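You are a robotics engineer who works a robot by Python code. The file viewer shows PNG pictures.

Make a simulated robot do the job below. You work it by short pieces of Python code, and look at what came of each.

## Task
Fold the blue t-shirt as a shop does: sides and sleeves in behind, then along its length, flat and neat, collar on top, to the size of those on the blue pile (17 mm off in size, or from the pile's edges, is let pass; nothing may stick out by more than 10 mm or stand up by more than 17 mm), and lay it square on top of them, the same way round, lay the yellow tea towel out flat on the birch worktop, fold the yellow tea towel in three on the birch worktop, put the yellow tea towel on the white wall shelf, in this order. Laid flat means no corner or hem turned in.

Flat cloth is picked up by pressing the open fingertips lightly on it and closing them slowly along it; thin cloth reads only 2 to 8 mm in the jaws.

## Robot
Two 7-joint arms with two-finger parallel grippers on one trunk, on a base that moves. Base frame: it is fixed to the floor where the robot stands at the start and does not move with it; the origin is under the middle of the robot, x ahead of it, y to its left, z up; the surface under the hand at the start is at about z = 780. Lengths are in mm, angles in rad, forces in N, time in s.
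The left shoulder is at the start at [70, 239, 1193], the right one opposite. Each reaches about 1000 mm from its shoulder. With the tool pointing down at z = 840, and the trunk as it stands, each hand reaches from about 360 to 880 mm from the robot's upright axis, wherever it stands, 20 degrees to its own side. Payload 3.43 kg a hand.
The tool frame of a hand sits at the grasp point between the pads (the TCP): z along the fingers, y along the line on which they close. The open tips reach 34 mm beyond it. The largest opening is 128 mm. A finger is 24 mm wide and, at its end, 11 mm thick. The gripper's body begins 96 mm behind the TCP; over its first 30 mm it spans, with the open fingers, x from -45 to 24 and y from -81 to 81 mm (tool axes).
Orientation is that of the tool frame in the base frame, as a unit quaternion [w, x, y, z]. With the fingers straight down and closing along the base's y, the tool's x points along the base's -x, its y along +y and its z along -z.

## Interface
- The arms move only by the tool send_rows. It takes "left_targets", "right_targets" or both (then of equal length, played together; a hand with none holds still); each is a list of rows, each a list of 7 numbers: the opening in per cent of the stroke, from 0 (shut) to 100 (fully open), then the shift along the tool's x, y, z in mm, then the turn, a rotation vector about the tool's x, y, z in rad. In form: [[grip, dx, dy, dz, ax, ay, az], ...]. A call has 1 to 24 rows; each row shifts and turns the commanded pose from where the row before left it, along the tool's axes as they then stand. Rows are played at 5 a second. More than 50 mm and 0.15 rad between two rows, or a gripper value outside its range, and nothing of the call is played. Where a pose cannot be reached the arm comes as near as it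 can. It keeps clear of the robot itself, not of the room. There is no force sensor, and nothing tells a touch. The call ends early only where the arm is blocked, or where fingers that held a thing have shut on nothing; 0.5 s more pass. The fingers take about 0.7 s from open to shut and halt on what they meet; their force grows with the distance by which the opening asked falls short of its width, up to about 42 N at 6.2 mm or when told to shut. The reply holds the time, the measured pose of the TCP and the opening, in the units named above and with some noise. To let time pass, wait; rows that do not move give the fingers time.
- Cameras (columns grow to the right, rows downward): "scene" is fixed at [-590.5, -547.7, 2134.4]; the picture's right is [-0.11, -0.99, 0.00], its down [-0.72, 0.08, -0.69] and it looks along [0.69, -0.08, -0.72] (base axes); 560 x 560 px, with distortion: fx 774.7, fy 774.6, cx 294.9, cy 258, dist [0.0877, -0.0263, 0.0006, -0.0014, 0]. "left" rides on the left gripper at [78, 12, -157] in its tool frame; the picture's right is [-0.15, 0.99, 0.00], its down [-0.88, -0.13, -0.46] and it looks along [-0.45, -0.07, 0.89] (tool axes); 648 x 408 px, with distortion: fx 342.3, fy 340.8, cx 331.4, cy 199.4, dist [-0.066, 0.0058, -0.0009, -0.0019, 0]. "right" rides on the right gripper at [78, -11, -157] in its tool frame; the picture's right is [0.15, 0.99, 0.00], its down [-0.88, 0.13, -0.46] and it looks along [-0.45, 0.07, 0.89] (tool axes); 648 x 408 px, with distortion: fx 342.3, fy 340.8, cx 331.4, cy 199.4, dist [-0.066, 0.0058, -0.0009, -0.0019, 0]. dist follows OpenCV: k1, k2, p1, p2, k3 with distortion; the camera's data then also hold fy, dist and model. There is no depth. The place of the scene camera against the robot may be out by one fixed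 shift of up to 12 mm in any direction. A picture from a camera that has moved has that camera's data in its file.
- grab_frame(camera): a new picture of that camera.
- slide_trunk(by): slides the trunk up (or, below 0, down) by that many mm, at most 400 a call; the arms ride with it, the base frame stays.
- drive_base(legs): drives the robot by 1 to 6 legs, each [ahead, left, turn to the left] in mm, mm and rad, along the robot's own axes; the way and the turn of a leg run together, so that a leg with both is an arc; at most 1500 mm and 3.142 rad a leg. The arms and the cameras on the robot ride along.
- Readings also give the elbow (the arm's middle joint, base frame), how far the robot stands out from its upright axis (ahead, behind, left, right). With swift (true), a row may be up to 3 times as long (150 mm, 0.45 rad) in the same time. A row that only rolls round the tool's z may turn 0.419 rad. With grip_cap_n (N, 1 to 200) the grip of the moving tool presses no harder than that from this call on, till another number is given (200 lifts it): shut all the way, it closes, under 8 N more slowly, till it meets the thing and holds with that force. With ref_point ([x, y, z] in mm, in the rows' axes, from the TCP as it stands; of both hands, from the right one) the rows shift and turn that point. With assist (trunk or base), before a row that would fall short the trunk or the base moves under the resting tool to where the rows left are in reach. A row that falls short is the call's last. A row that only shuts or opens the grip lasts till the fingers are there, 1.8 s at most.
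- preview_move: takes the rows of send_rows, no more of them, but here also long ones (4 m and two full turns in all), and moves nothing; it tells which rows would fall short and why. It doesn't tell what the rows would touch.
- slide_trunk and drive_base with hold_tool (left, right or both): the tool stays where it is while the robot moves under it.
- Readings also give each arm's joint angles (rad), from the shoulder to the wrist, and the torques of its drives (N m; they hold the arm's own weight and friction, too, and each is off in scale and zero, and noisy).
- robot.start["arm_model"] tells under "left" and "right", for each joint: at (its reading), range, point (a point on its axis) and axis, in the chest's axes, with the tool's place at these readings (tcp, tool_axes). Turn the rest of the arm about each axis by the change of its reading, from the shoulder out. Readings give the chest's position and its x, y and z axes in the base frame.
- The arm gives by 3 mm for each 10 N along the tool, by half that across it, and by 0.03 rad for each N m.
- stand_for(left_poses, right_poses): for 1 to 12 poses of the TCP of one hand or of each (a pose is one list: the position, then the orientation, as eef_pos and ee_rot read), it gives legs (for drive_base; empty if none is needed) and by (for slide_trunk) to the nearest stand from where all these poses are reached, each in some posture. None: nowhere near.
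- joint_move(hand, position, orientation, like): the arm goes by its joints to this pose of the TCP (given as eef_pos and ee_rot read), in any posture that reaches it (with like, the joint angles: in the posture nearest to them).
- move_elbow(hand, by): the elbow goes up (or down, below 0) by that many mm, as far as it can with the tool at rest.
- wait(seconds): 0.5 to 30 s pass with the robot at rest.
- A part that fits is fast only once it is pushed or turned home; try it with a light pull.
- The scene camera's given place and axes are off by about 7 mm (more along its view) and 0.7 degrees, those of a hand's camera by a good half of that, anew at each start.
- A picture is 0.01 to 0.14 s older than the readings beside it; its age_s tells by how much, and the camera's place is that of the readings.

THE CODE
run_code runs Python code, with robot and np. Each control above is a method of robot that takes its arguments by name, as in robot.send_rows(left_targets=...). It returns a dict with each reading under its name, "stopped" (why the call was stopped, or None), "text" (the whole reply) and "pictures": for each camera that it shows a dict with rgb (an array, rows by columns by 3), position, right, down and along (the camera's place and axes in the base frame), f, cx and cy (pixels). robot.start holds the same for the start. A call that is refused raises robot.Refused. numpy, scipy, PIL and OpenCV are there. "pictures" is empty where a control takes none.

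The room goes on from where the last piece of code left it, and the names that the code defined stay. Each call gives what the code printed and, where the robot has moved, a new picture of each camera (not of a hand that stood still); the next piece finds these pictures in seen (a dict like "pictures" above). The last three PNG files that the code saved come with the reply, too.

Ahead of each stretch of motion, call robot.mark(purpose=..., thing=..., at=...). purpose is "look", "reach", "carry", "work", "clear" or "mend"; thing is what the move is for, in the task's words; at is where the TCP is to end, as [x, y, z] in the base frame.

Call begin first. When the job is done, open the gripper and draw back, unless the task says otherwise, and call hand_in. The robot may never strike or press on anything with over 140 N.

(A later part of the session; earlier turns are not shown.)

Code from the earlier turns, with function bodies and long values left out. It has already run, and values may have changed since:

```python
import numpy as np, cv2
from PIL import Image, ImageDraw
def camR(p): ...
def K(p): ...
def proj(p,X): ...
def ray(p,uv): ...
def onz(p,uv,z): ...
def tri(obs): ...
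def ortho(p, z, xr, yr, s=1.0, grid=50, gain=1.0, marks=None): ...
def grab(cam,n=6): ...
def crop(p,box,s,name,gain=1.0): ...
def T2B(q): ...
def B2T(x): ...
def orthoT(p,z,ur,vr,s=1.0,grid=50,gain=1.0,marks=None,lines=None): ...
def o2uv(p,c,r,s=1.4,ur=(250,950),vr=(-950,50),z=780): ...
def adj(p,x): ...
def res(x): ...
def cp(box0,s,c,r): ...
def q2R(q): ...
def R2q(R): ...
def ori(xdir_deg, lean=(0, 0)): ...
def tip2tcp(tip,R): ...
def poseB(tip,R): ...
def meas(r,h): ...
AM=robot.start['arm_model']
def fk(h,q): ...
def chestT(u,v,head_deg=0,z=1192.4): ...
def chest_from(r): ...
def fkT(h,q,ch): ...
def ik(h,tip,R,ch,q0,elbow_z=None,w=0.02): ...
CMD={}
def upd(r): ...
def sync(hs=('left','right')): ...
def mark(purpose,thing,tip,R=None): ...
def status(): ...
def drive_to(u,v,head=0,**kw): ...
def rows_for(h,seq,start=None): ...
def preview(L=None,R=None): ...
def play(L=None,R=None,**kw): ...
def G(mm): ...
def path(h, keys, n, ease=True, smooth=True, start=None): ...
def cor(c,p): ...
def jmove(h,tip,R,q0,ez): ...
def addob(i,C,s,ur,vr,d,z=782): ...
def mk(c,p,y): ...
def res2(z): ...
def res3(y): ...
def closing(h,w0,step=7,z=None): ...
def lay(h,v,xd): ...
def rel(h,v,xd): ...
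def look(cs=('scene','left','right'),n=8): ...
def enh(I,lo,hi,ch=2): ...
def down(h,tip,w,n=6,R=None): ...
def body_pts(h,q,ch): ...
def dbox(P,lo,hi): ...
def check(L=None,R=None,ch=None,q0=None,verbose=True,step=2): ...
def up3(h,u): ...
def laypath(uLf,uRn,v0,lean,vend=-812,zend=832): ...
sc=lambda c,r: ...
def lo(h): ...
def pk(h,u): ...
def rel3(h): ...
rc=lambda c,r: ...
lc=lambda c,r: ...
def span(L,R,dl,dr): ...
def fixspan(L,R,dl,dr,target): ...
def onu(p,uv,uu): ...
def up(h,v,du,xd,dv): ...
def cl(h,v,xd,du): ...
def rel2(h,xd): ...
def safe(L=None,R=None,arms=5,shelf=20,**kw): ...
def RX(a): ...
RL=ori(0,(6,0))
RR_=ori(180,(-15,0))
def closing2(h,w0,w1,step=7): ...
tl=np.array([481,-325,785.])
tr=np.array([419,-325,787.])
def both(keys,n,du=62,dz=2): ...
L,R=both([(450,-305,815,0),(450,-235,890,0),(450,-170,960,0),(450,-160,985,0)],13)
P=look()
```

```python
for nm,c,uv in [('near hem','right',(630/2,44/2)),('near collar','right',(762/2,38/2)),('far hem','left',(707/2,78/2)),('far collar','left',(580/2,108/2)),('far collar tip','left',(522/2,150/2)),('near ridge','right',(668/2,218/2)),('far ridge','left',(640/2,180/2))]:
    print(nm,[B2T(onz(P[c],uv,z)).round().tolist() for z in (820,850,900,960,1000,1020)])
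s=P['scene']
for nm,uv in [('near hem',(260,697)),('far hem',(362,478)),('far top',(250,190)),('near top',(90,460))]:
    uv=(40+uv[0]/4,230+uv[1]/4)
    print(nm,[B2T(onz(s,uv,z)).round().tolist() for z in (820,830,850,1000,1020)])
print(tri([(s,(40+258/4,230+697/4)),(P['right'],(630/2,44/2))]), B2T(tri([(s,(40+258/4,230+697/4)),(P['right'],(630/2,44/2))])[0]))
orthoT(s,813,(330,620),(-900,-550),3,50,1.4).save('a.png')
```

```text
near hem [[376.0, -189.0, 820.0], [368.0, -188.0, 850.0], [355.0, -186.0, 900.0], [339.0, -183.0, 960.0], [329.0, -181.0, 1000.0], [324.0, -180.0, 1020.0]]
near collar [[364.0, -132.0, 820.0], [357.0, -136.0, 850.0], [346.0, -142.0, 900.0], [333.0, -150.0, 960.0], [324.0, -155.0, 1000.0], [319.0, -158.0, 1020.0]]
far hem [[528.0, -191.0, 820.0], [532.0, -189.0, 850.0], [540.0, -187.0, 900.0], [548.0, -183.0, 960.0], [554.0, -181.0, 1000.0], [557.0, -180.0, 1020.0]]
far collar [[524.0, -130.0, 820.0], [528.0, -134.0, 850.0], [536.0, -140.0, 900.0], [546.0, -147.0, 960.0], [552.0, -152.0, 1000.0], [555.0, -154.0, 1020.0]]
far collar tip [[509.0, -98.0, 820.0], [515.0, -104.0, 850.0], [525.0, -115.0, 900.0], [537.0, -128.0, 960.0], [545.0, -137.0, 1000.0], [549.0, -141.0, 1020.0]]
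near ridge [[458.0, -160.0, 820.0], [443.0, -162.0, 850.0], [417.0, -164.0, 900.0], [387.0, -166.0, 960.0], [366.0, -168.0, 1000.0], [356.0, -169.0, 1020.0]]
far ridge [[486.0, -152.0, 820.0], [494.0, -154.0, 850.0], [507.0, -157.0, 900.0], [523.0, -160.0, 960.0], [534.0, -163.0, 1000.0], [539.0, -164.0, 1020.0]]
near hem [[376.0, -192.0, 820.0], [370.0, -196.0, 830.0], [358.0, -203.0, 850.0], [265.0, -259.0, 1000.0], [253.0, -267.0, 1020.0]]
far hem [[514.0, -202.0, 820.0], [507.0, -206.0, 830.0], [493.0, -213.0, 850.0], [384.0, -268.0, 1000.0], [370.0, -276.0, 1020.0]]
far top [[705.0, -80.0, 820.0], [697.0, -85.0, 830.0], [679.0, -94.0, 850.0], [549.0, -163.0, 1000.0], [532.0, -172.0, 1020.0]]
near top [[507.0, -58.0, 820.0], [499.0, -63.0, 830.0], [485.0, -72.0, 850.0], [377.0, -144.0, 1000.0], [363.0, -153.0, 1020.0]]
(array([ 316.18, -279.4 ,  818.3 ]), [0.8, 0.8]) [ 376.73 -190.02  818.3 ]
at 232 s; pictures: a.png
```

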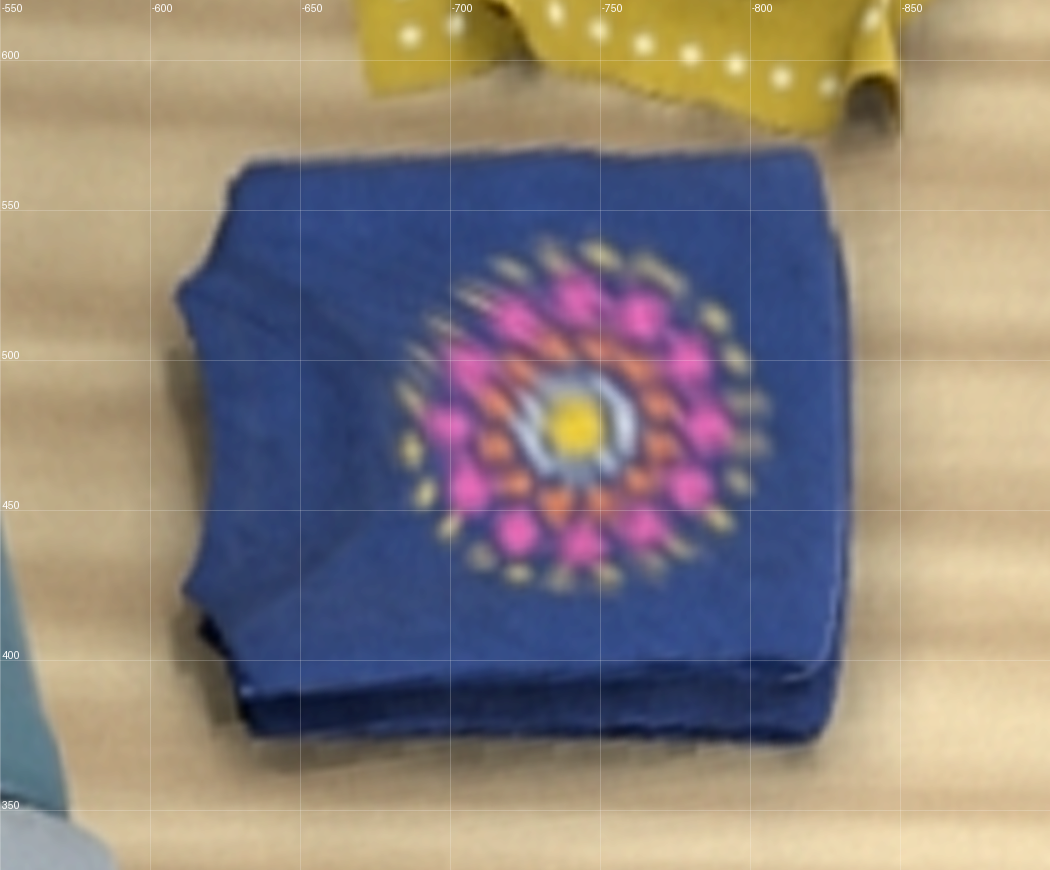

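```python
def both(keys,n,du=62,dz=1,start=None):
    sl=sr=None
    if start is not None: sl,sr=start
    L=path('left',[((k[0]+du/2,k[1],k[2]),RX(k[3])@RL,k[4] if len(k)>4 else None) for k in keys],n,start=sl)
    R=path('right',[((k[0]-du/2,k[1],k[2]+dz),RX(k[3])@RR_,k[4] if len(k)>4 else None) for k in keys],n,start=sr)
    return L,R
bu,bv=-100.3,-331.5
for (u,v) in [(-70,-726),(-70,-745),(-100,-745),(-70,-790),(-100,-790),(-70,-830)]:
  for lean in (35,45,55):
    d=np.array([u-bu,v-bv,0])
    st=((CMD['left'][0]+d,RL,0),(CMD['right'][0]+d,RR_,0))
    L,R=both([(482,-690,935,12),(482,-735,893,25),(482,-783,835,lean)],16,start=st)
    print(u,v,lean,end=' '); check(L,R,ch=chestT(u,v),step=3)
print(np.array(AM['left']['range']).round(2).tolist())
```

```text
-70 -726 35 {'arms': 25, 'shelfL': 22, 'shelfR': 189, 'wall': 267, 'err': 0} {'left': [1.54, -0.34, -2.05, 0.88, 1.74, -1.81, -1.93], 'right': [1.37, 0.81, -1.77, 2.2, 0.98, -0.76, 1.65]}
-70 -726 45 {'arms': 19, 'shelfL': 22, 'shelfR': 191, 'wall': 267, 'err': 6} {'left': [1.41, -0.4, -1.91, 0.74, 1.46, -2.01, -1.97], 'right': [1.3, 0.89, -1.76, 2.17, 1.0, -0.53, 1.58]}
-70 -726 55 {'arms': 10, 'shelfL': 22, 'shelfR': 191, 'wall': 267, 'err': 21} {'left': [1.43, -0.4, -2.0, 0.8, 1.49, -2.01, -1.92], 'right': [1.27, 0.93, -1.83, 2.12, 1.07, -0.27, 1.47]}
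-70 -745 35 {'arms': 25, 'shelfL': 22, 'shelfR': 187, 'wall': 267, 'err': 0} {'left': [1.56, -0.29, -2.04, 0.96, 1.73, -1.79, -1.9], 'right': [1.36, 0.77, -1.76, 2.2, 0.96, -0.78, 1.7]}
-70 -745 45 {'arms': 21, 'shelfL': 22, 'shelfR': 190, 'wall': 267, 'err': 0} {'left': [1.44, -0.4, -2.01, 0.73, 1.55, -1.99, -1.98], 'right': [1.28, 0.85, -1.75, 2.17, 0.95, -0.56, 1.64]}
-70 -745 55 {'arms': 14, 'shelfL': 22, 'shelfR': 189, 'wall': 267, 'err': 15} {'left': [1.44, -0.4, -2.06, 0.79, 1.54, -2.01, -1.94], 'right': [1.23, 0.9, -1.78, 2.12, 0.98, -0.31, 1.56]}
-100 -745 35 {'arms': 25, 'shelfL': 25, 'shelfR': 206, 'wall': 267, 'err': 0} {'left': [1.53, -0.33, -2.05, 0.78, 1.7, -1.81, -2.03], 'right': [1.37, 0.75, -1.75, 2.11, 1.05, -0.75, 1.6]}
-100 -745 45 {'arms': 6, 'shelfL': 29, 'shelfR': 209, 'wall': 267, 'err': 5} {'left': [1.39, -0.4, -1.87, 0.62, 1.35, -2.01, -2.1], 'right': [1.3, 0.82, -1.74, 2.08, 1.08, -0.54, 1.52]}
-100 -745 55 {'arms': 6, 'shelfL': 26, 'shelfR': 209, 'wall': 267, 'err': 20} {'left': [1.41, -0.4, -1.99, 0.7, 1.4, -2.01, -2.04], 'right': [1.27, 0.87, -1.79, 2.03, 1.19, -0.28, 1.38]}
-70 -790 35 {'arms': 25, 'shelfL': 22, 'shelfR': 185, 'wall': 267, 'err': 0} {'left': [1.58, -0.17, -2.04, 1.13, 1.72, -1.77, -1.85], 'right': [1.36, 0.65, -1.75, 2.17, 0.9, -0.83, 1.8]}
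-70 -790 45 {'arms': 25, 'shelfL': 22, 'shelfR': 186, 'wall': 267, 'err': 0} {'left': [1.53, -0.29, -2.12, 0.96, 1.7, -1.89, -1.9], 'right': [1.26, 0.74, -1.72, 2.16, 0.86, -0.63, 1.76]}
-70 -790 55 {'arms': 20, 'shelfL': 23, 'shelfR': 183, 'wall': 267, 'err': 1} {'left': [1.46, -0.4, -2.2, 0.77, 1.65, -2.01, -1.98], 'right': [1.17, 0.8, -1.7, 2.12, 0.84, -0.41, 1.72]}
-100 -790 35 {'arms': 25, 'shelfL': 28, 'shelfR': 204, 'wall': 267, 'err': 0} {'left': [1.56, -0.21, -2.05, 0.98, 1.69, -1.78, -1.96], 'right': [1.36, 0.64, -1.74, 2.08, 0.99, -0.8, 1.7]}
-100 -790 45 {'arms': 24, 'shelfL': 26, 'shelfR': 206, 'wall': 267, 'err': 0} {'left': [1.5, -0.34, -2.13, 0.77, 1.66, -1.9, -2.03], 'right': [1.28, 0.72, -1.71, 2.07, 0.97, -0.59, 1.65]}
-100 -790 55 {'arms': 7, 'shelfL': 24, 'shelfR': 203, 'wall': 267, 'err': 6} {'left': [1.42, -0.4, -2.14, 0.65, 1.52, -2.01, -2.08], 'right': [1.21, 0.77, -1.72, 2.03, 0.99, -0.36, 1.58]}
-70 -830 35 {'arms': 25, 'shelfL': 22, 'shelfR': 183, 'wall': 267, 'err': 0} {'left': [1.6, -0.08, -2.04, 1.25, 1.69, -1.75, -1.82], 'right': [1.36, 0.55, -1.75, 2.14, 0.87, -0.87, 1.88]}
-70 -830 45 {'arms': 25, 'shelfL': 23, 'shelfR': 183, 'wall': 267, 'err': 0} {'left': [1.56, -0.19, -2.11, 1.1, 1.69, -1.87, -1.85], 'right': [1.25, 0.64, -1.71, 2.13, 0.8, -0.68, 1.85]}
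-70 -830 55 {'arms': 25, 'shelfL': 23, 'shelfR': 181, 'wall': 267, 'err': 0} {'left': [1.5, -0.3, -2.2, 0.93, 1.66, -1.99, -1.91], 'right': [1.15, 0.71, -1.67, 2.1, 0.75, -0.48, 1.82]}
[[-1.15, 2.97], [-0.4, 2.57], [-2.57, 2.57], [0.03, 2.51], [-2.86, 2.86], [-2.01, 2.01], [-3.0, 3.0]]
at 232 s; pictures: none, as the robot has not moved
```

```python
mark('carry','blue t-shirt',(511,-565,985),RL)
drive_to(-69,-736); status()
P=look()
crop(P['scene'],(200,200,490,480),4,'a.png',1.3)
crop(P['left'],(0,0,648,408),2,'b.png',1.6)
crop(P['right'],(0,0,648,408),2,'c.png',1.4)
```

```text
left: tip [ 511.3 -576.7  983.3] open 7.5 q [1.817, 0.614, -1.756, 1.766, 1.848, -1.536, -2.023] elbow [ 364. -287. 1276.] err [0. 0. 0.] [0. 0. 0.]
right: tip [ 448.5 -576.3  985.7] open 8.6 q [1.824, -0.103, -1.674, 1.71, 1.539, -1.471, 1.815] elbow [ 407. -910. 1294.] err [0. 0. 0.] [0. 0. 0.]
base [ -69.3 -738.9] -0.48 chest z 1191.5 t 235.2
at 237 s; pictures: scene, right, left, a.png, b.png, c.png
```

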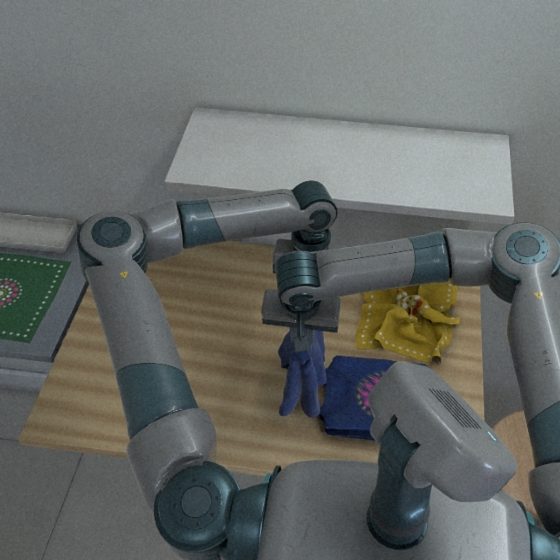

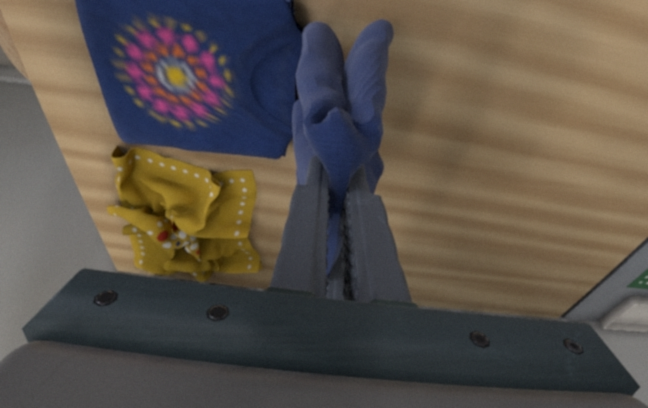

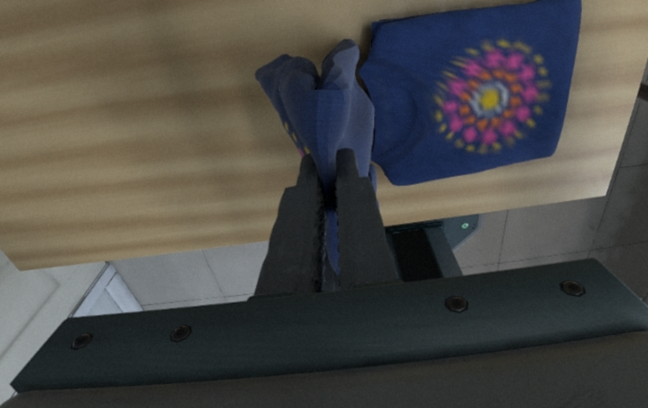

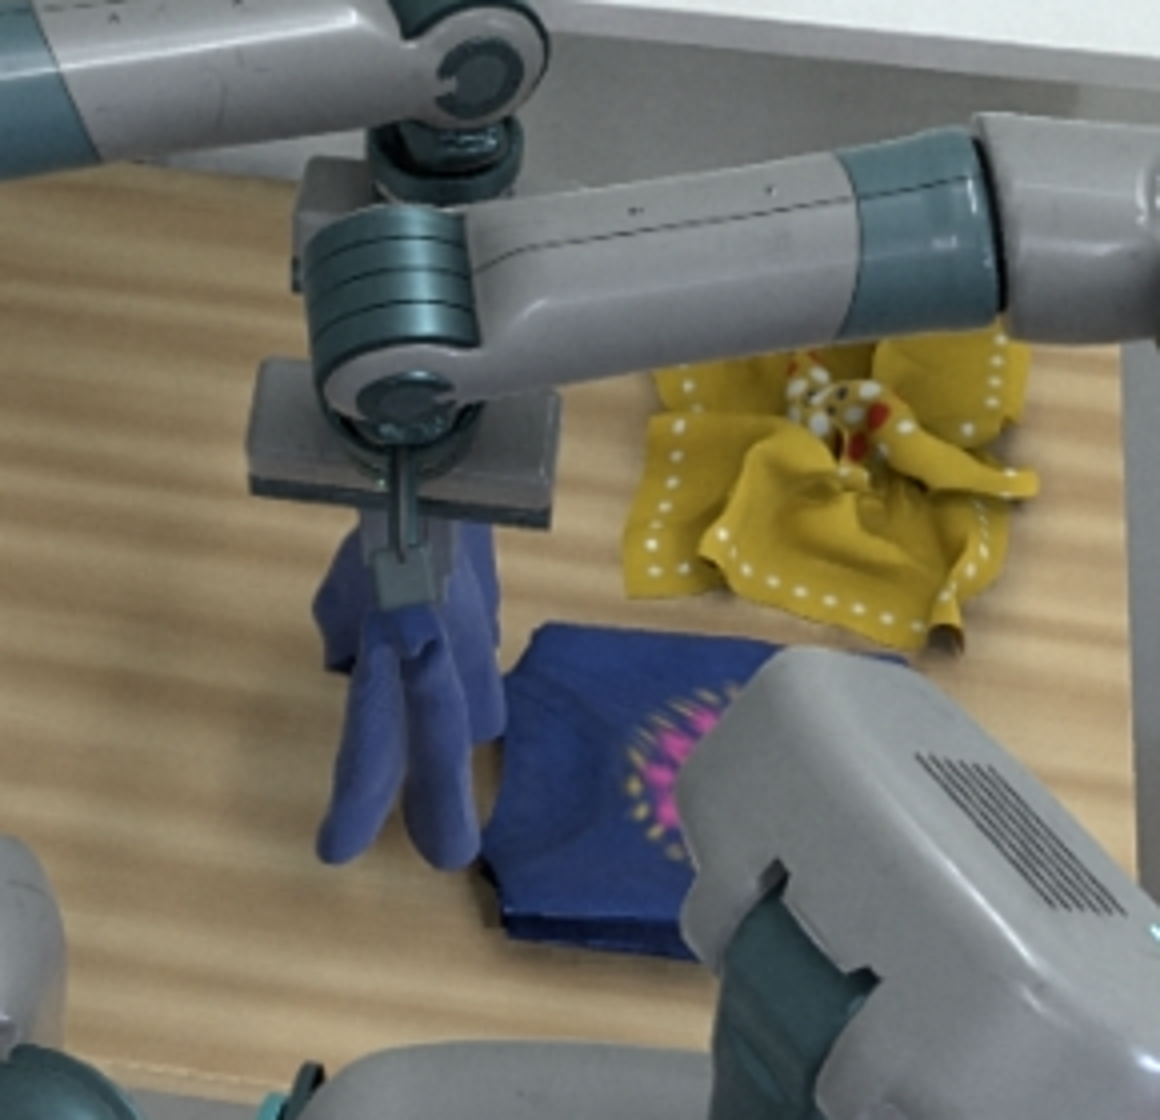

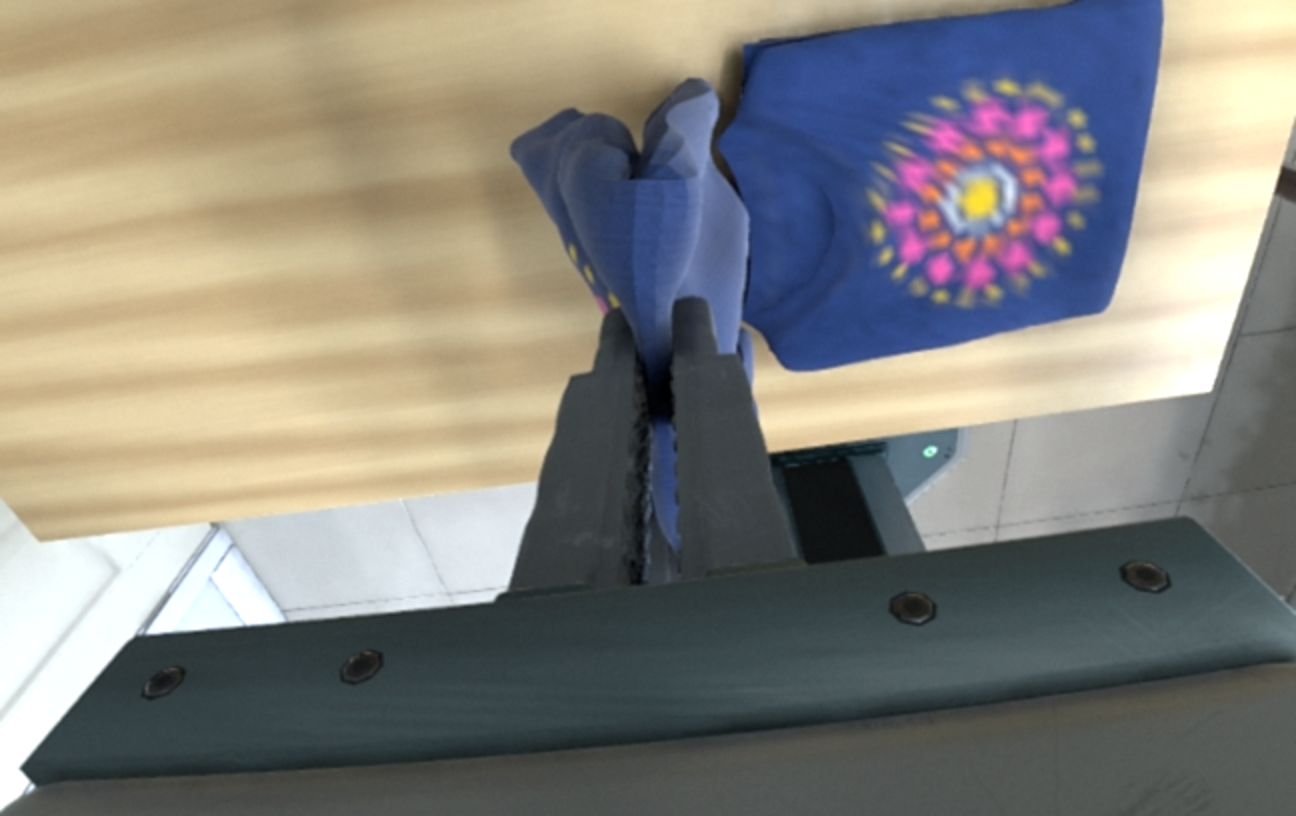

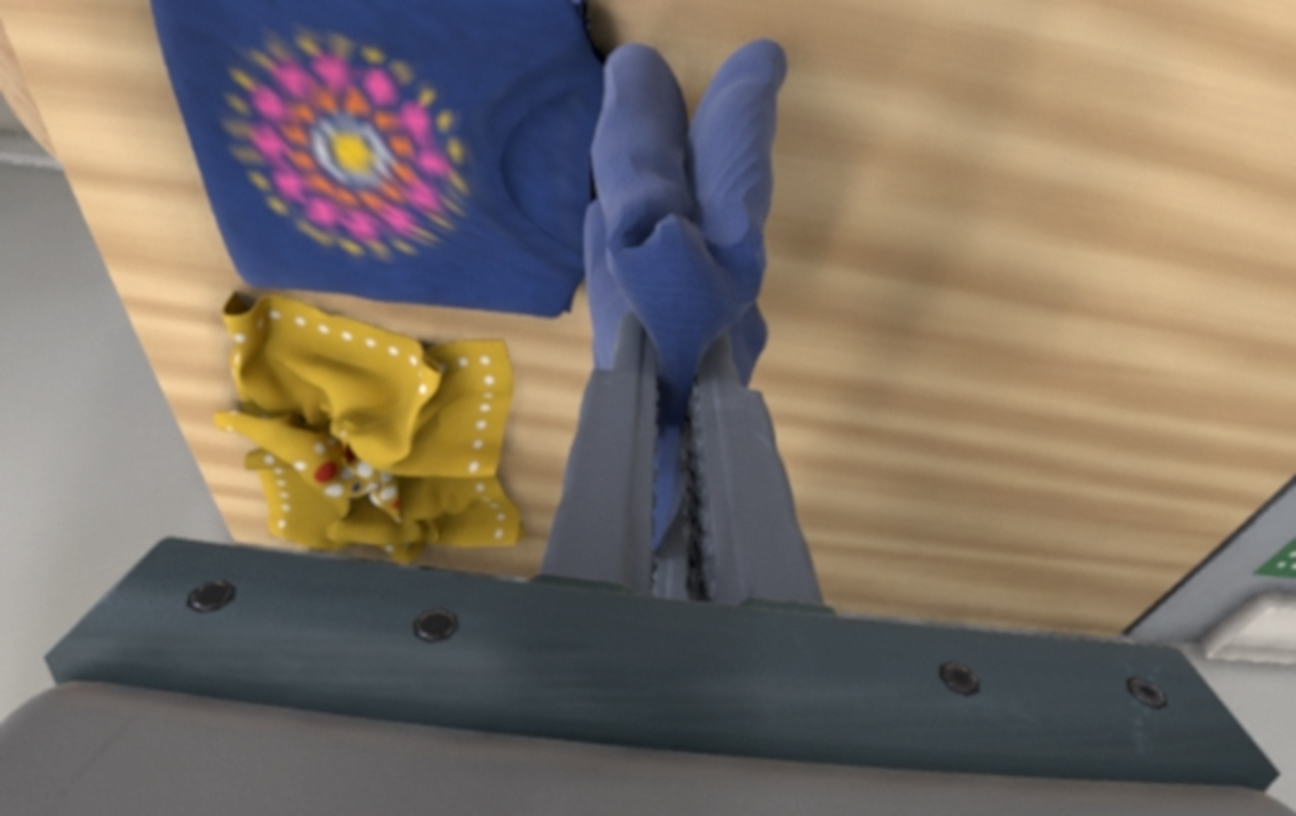

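```python
Ppile=P
L,R=both([(481,-567,962,0),(481,-580,946,0),(481,-620,944,3),(481,-665,938,9),(481,-700,916,16)],14)
safe(L,R,shelf=15)
mark('carry','blue t-shirt',(511,-783,835),RX(40)@RL)
play(L,R); status()
P=look()
crop(P['scene'],(200,200,490,480),4,'a.png',1.3)
crop(P['left'],(0,0,648,408),2,'b.png',1.6)
crop(P['right'],(0,0,648,408),2,'c.png',1.4)
```

```text
{'arms': 25, 'shelfL': 22, 'shelfR': 184, 'wall': 268, 'err': 0} {'left': [1.74, 0.17, -1.87, 1.52, 1.79, -1.61, -1.81], 'right': [1.65, 0.36, -1.74, 2.13, 1.23, -1.2, 1.88]}
every row is in reach
left: tip [ 512.2 -699.7  915.9] open 7.5 q [1.744, 0.178, -1.862, 1.538, 1.791, -1.611, -1.808] elbow [ 424. -463. 1255.] err [ 0.2  0.3 -0.1] [-0.2  0.3 -0. ]
right: tip [ 449.9 -700.5  916.9] open 8.5 q [1.658, 0.351, -1.731, 2.138, 1.23, -1.218, 1.89] elbow [  407. -1104.  1222.] err [-0.1 -0.5 -0.1] [-0.2 -0.2  0.2]
base [ -69.3 -738.9] -0.48 chest z 1190.8 t 241.4
at 241 s; pictures: scene, right, left, a.png, b.png, c.png
```

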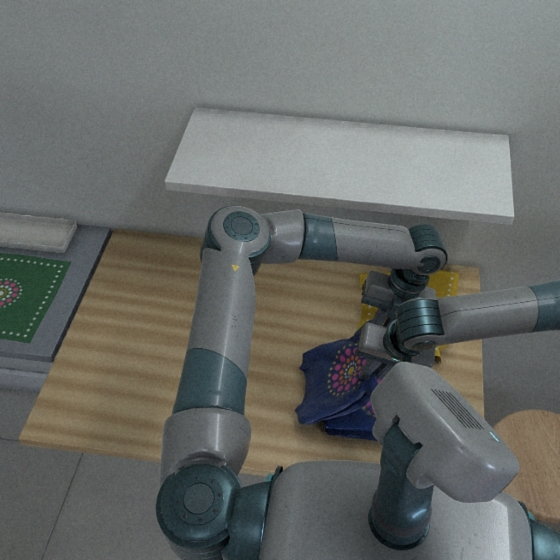

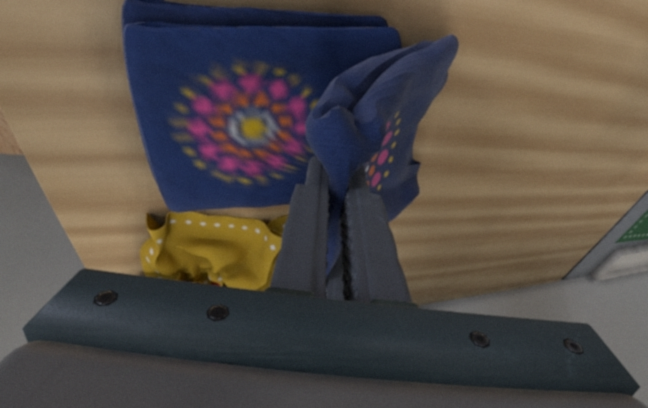

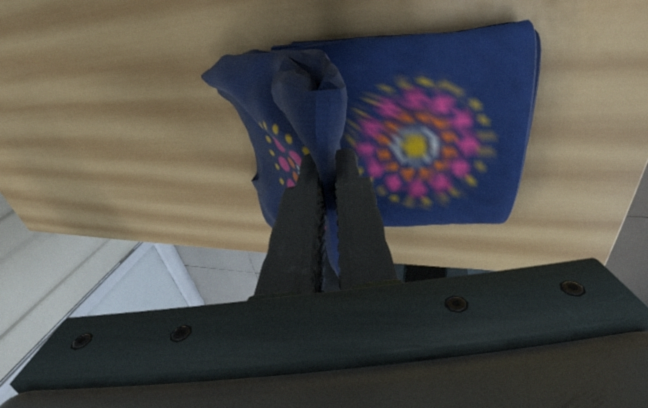

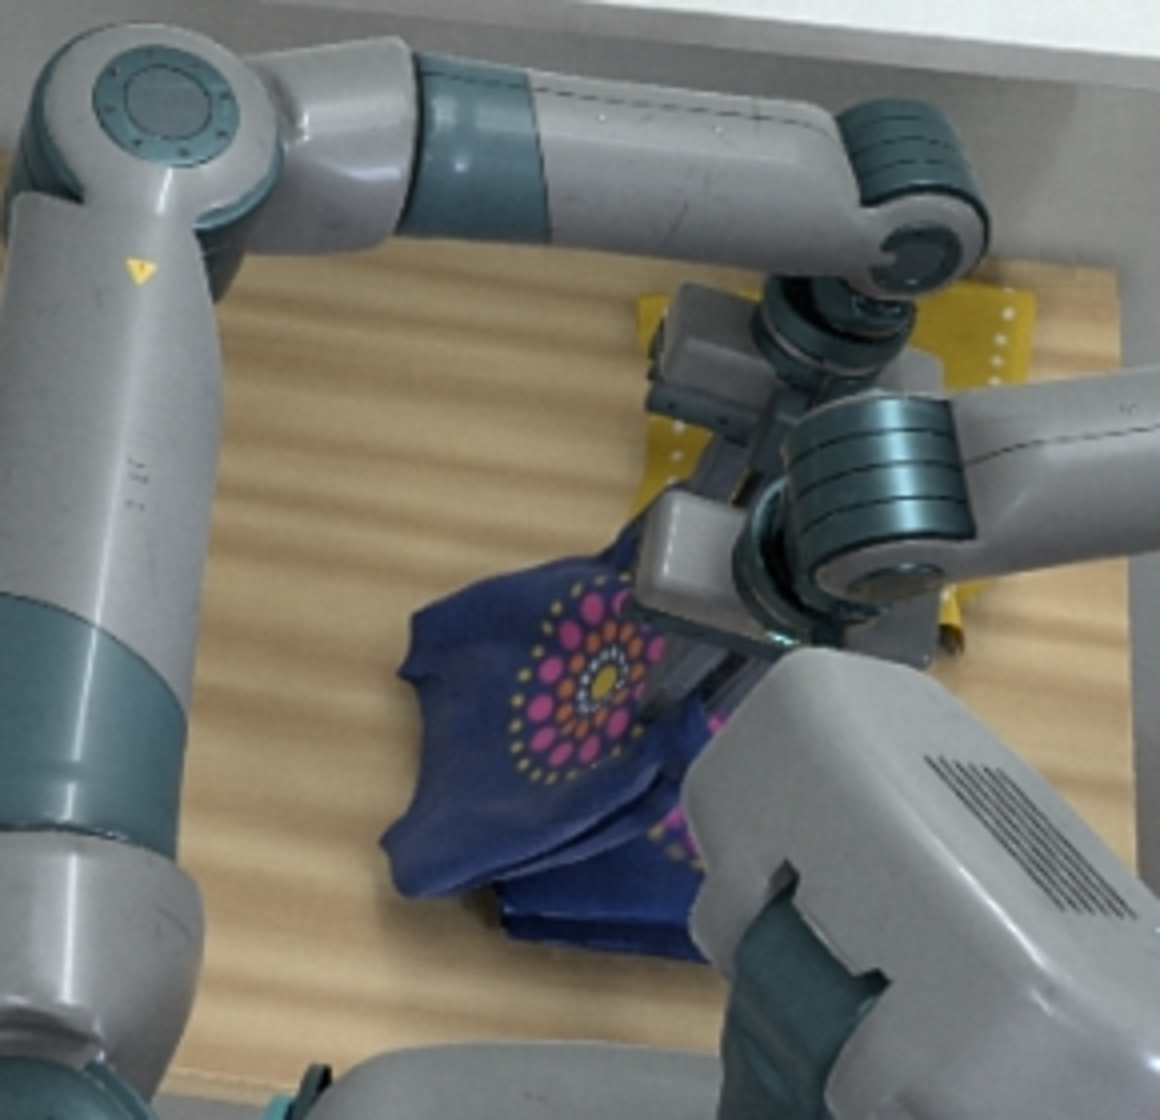

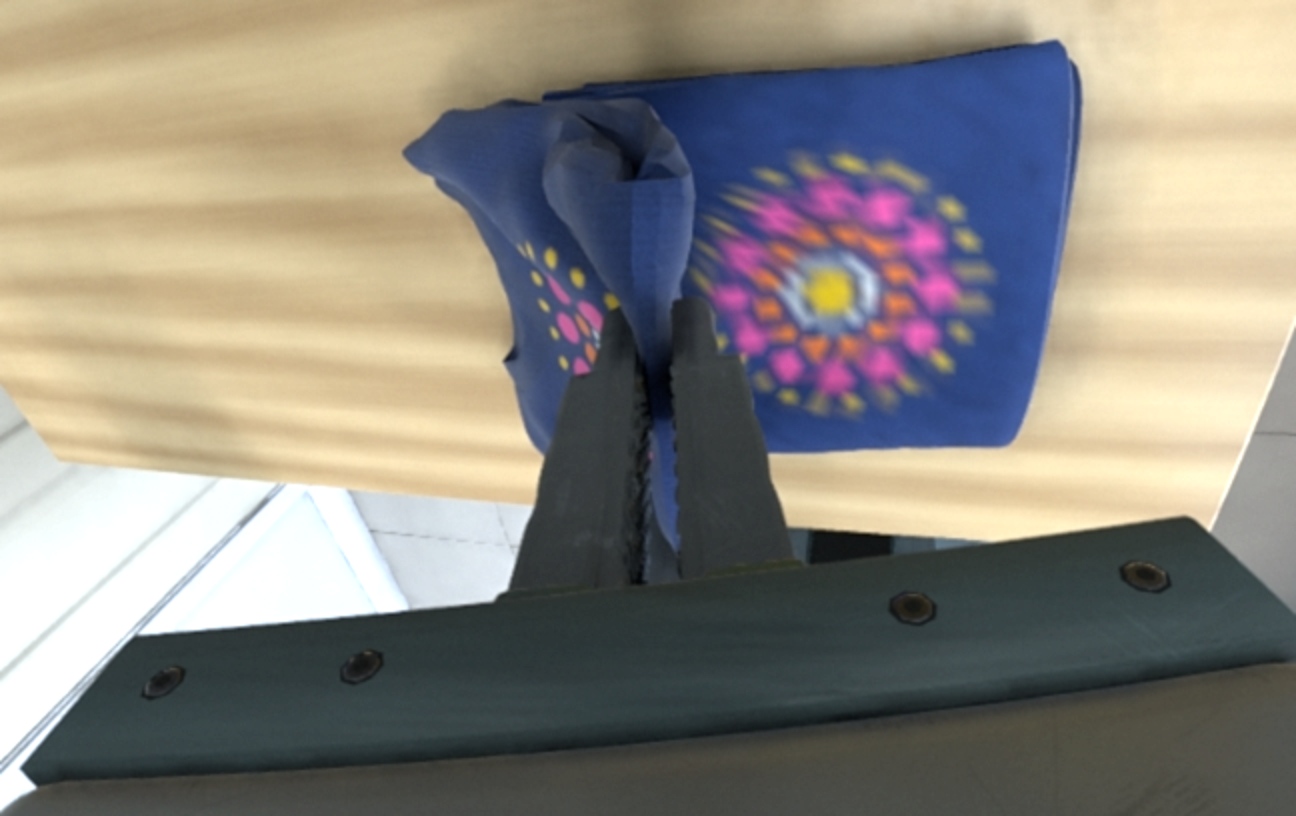

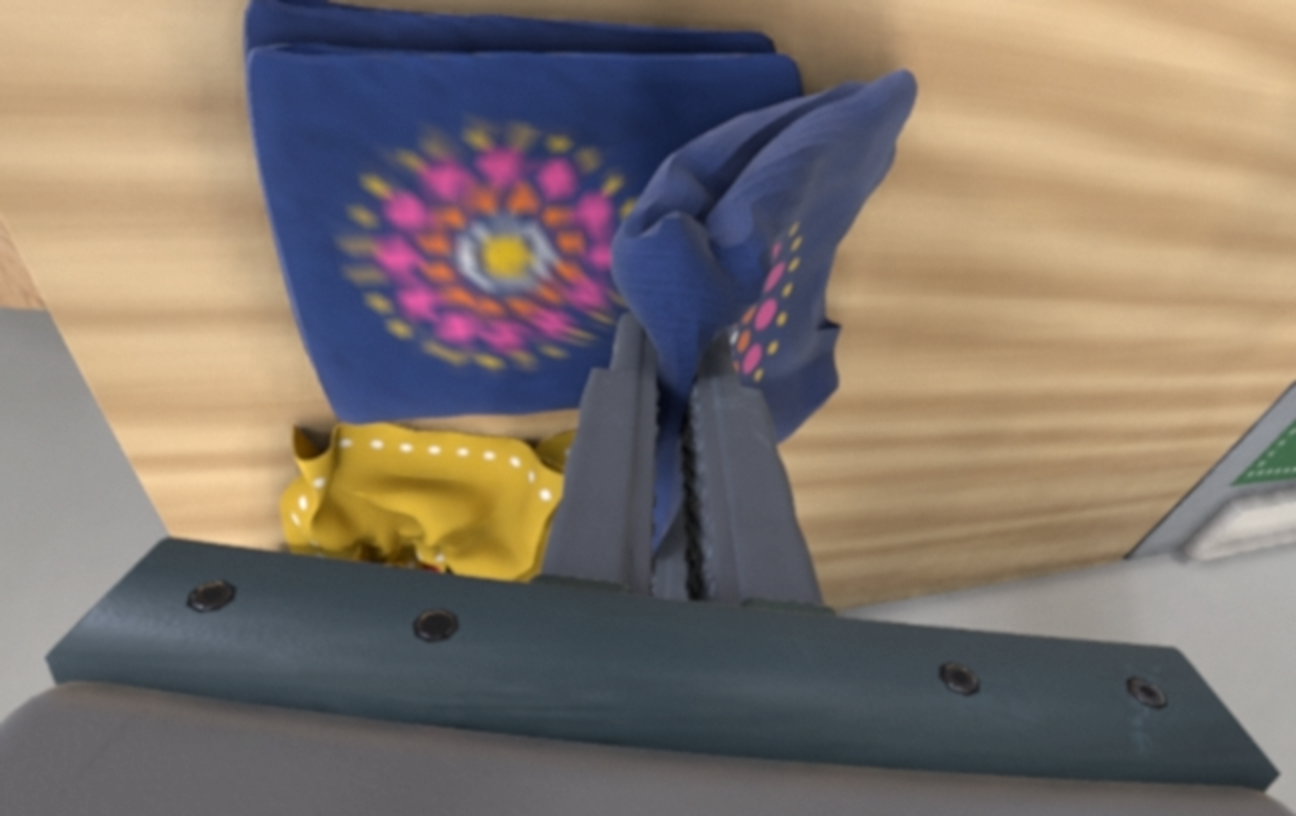

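```python
s=P['scene']; S=lambda c,r:(200+c/4,200+r/4); H=lambda c,r:(c/2,r/2)
for nm,o in [('near sh',[(s,S(408,893)),(P['right'],H(908,72))]),('far sh',[(s,S(413,613)),(P['left'],H(446,111))]),('far tip',[(s,S(399,674)),(P['left'],H(403,152)),(P['right'],H(839,324))]),('near tip',[(s,S(380,843)),(P['left'],H(504,360))])]:
    X,e=tri(o); print(nm,B2T(X).round(1),e)
orthoT(P['right'],813,(330,620),(-900,-550),3,50,1.4).save('a.png')
orthoT(P['left'],813,(330,620),(-900,-550),3,50,1.6).save('b.png')
```

```text
near sh [ 389.6 -583.7  815.4] [0.3, 0.3]
far sh [ 567.1 -567.1  797.4] [6.6, 6.6]
far tip [ 542.3 -550.5  789. ] [9.0, 11.6, 4.0]
near tip [ 429.8 -563.3  795.2] [1.1, 1.1]
at 241 s; pictures: a.png, b.png
```

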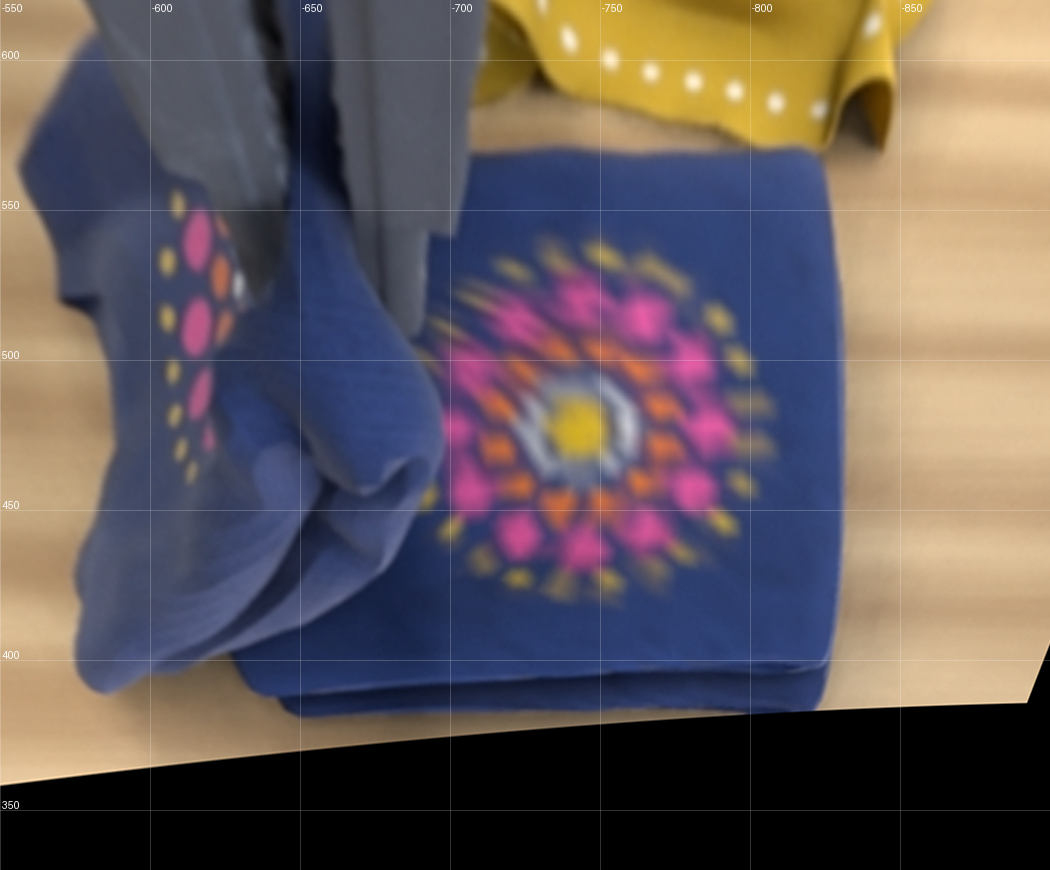

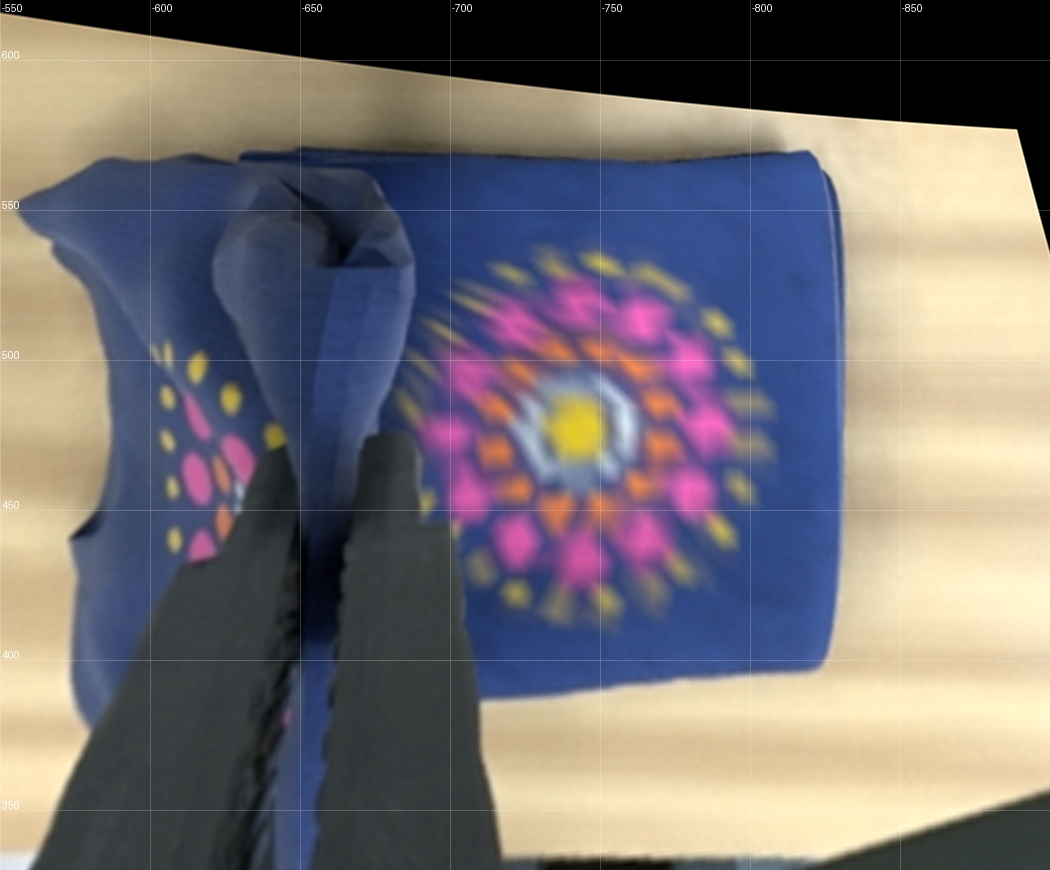

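```python
for nm,o in [('far sh',[(s,S(413,613)),(P['left'],H(403,152)),(P['right'],H(838,388))]),('far tip',[(s,S(399,674)),(P['left'],H(436,180)),(P['right'],H(839,324))])]:
    X,e=tri(o); print(nm,B2T(X).round(1),e)
for lean in (35,40,45):
    L,R=both([(482,-735,888,25),(482,-765,860,lean-5),(482,-780,840,lean)],9)
    check(L,R); print(preview(L,R))
```

```text
far sh [ 554.  -564.   823.8] [1.3, 0.2, 1.1]
far tip [ 532.8 -558.2  796.2] [1.5, 1.6, 0.9]
{'arms': 25, 'shelfL': 45, 'shelfR': 195, 'wall': 267, 'err': 0} {'left': [1.58, -0.26, -2.03, 1.01, 1.74, -1.8, -1.87], 'right': [1.39, 0.76, -1.77, 2.21, 0.96, -0.79, 1.72]}
every row is in reach
{'arms': 25, 'shelfL': 46, 'shelfR': 196, 'wall': 267, 'err': 0} {'left': [1.55, -0.33, -2.08, 0.91, 1.73, -1.86, -1.9], 'right': [1.35, 0.8, -1.76, 2.2, 0.95, -0.68, 1.69]}
every row is in reach
{'arms': 25, 'shelfL': 47, 'shelfR': 197, 'wall': 267, 'err': 0} {'left': [1.52, -0.39, -2.12, 0.8, 1.72, -1.93, -1.94], 'right': [1.31, 0.84, -1.76, 2.19, 0.95, -0.57, 1.66]}
every row is in reach
at 241 s; pictures: scene
```

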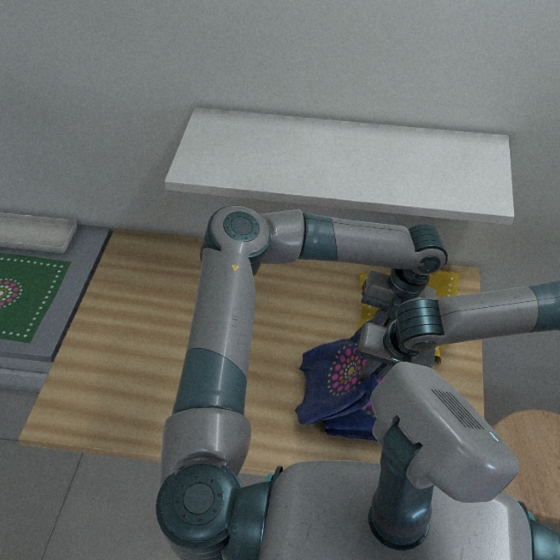

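```python
L,R=both([(481,-738,898,25),(482,-764,870,35),(482,-777,846,41)],10)
safe(L,R)
play(L,R); status()
P=look()
crop(P['scene'],(250,270,490,480),5,'a.png',1.3)
crop(P['left'],(0,0,648,408),2,'b.png',1.6)
crop(P['right'],(0,0,648,408),2,'c.png',1.4)
```

```text
{'arms': 25, 'shelfL': 44, 'shelfR': 196, 'wall': 267, 'err': 0} {'left': [1.56, -0.33, -2.08, 0.92, 1.74, -1.88, -1.9], 'right': [1.34, 0.8, -1.75, 2.21, 0.96, -0.68, 1.69]}
every row is in reach
left: tip [ 512.6 -776.5  845.8] open 7.4 q [1.571, -0.318, -2.077, 0.948, 1.745, -1.874, -1.88] elbow [ 398. -669. 1175.] err [-0.4  0.5 -0.2] [0.1 0.2 0.1]
right: tip [ 451.1 -777.5  847.3] open 8.5 q [1.351, 0.801, -1.751, 2.217, 0.953, -0.682, 1.696] elbow [  306. -1271.  1115.] err [ 0.1 -0.5  0.3] [0.  0.  0.1]
base [ -69.3 -738.9] -0.48 chest z 1190.1 t 244.0
at 244 s; pictures: scene, right, left, a.png, b.png, c.png
```

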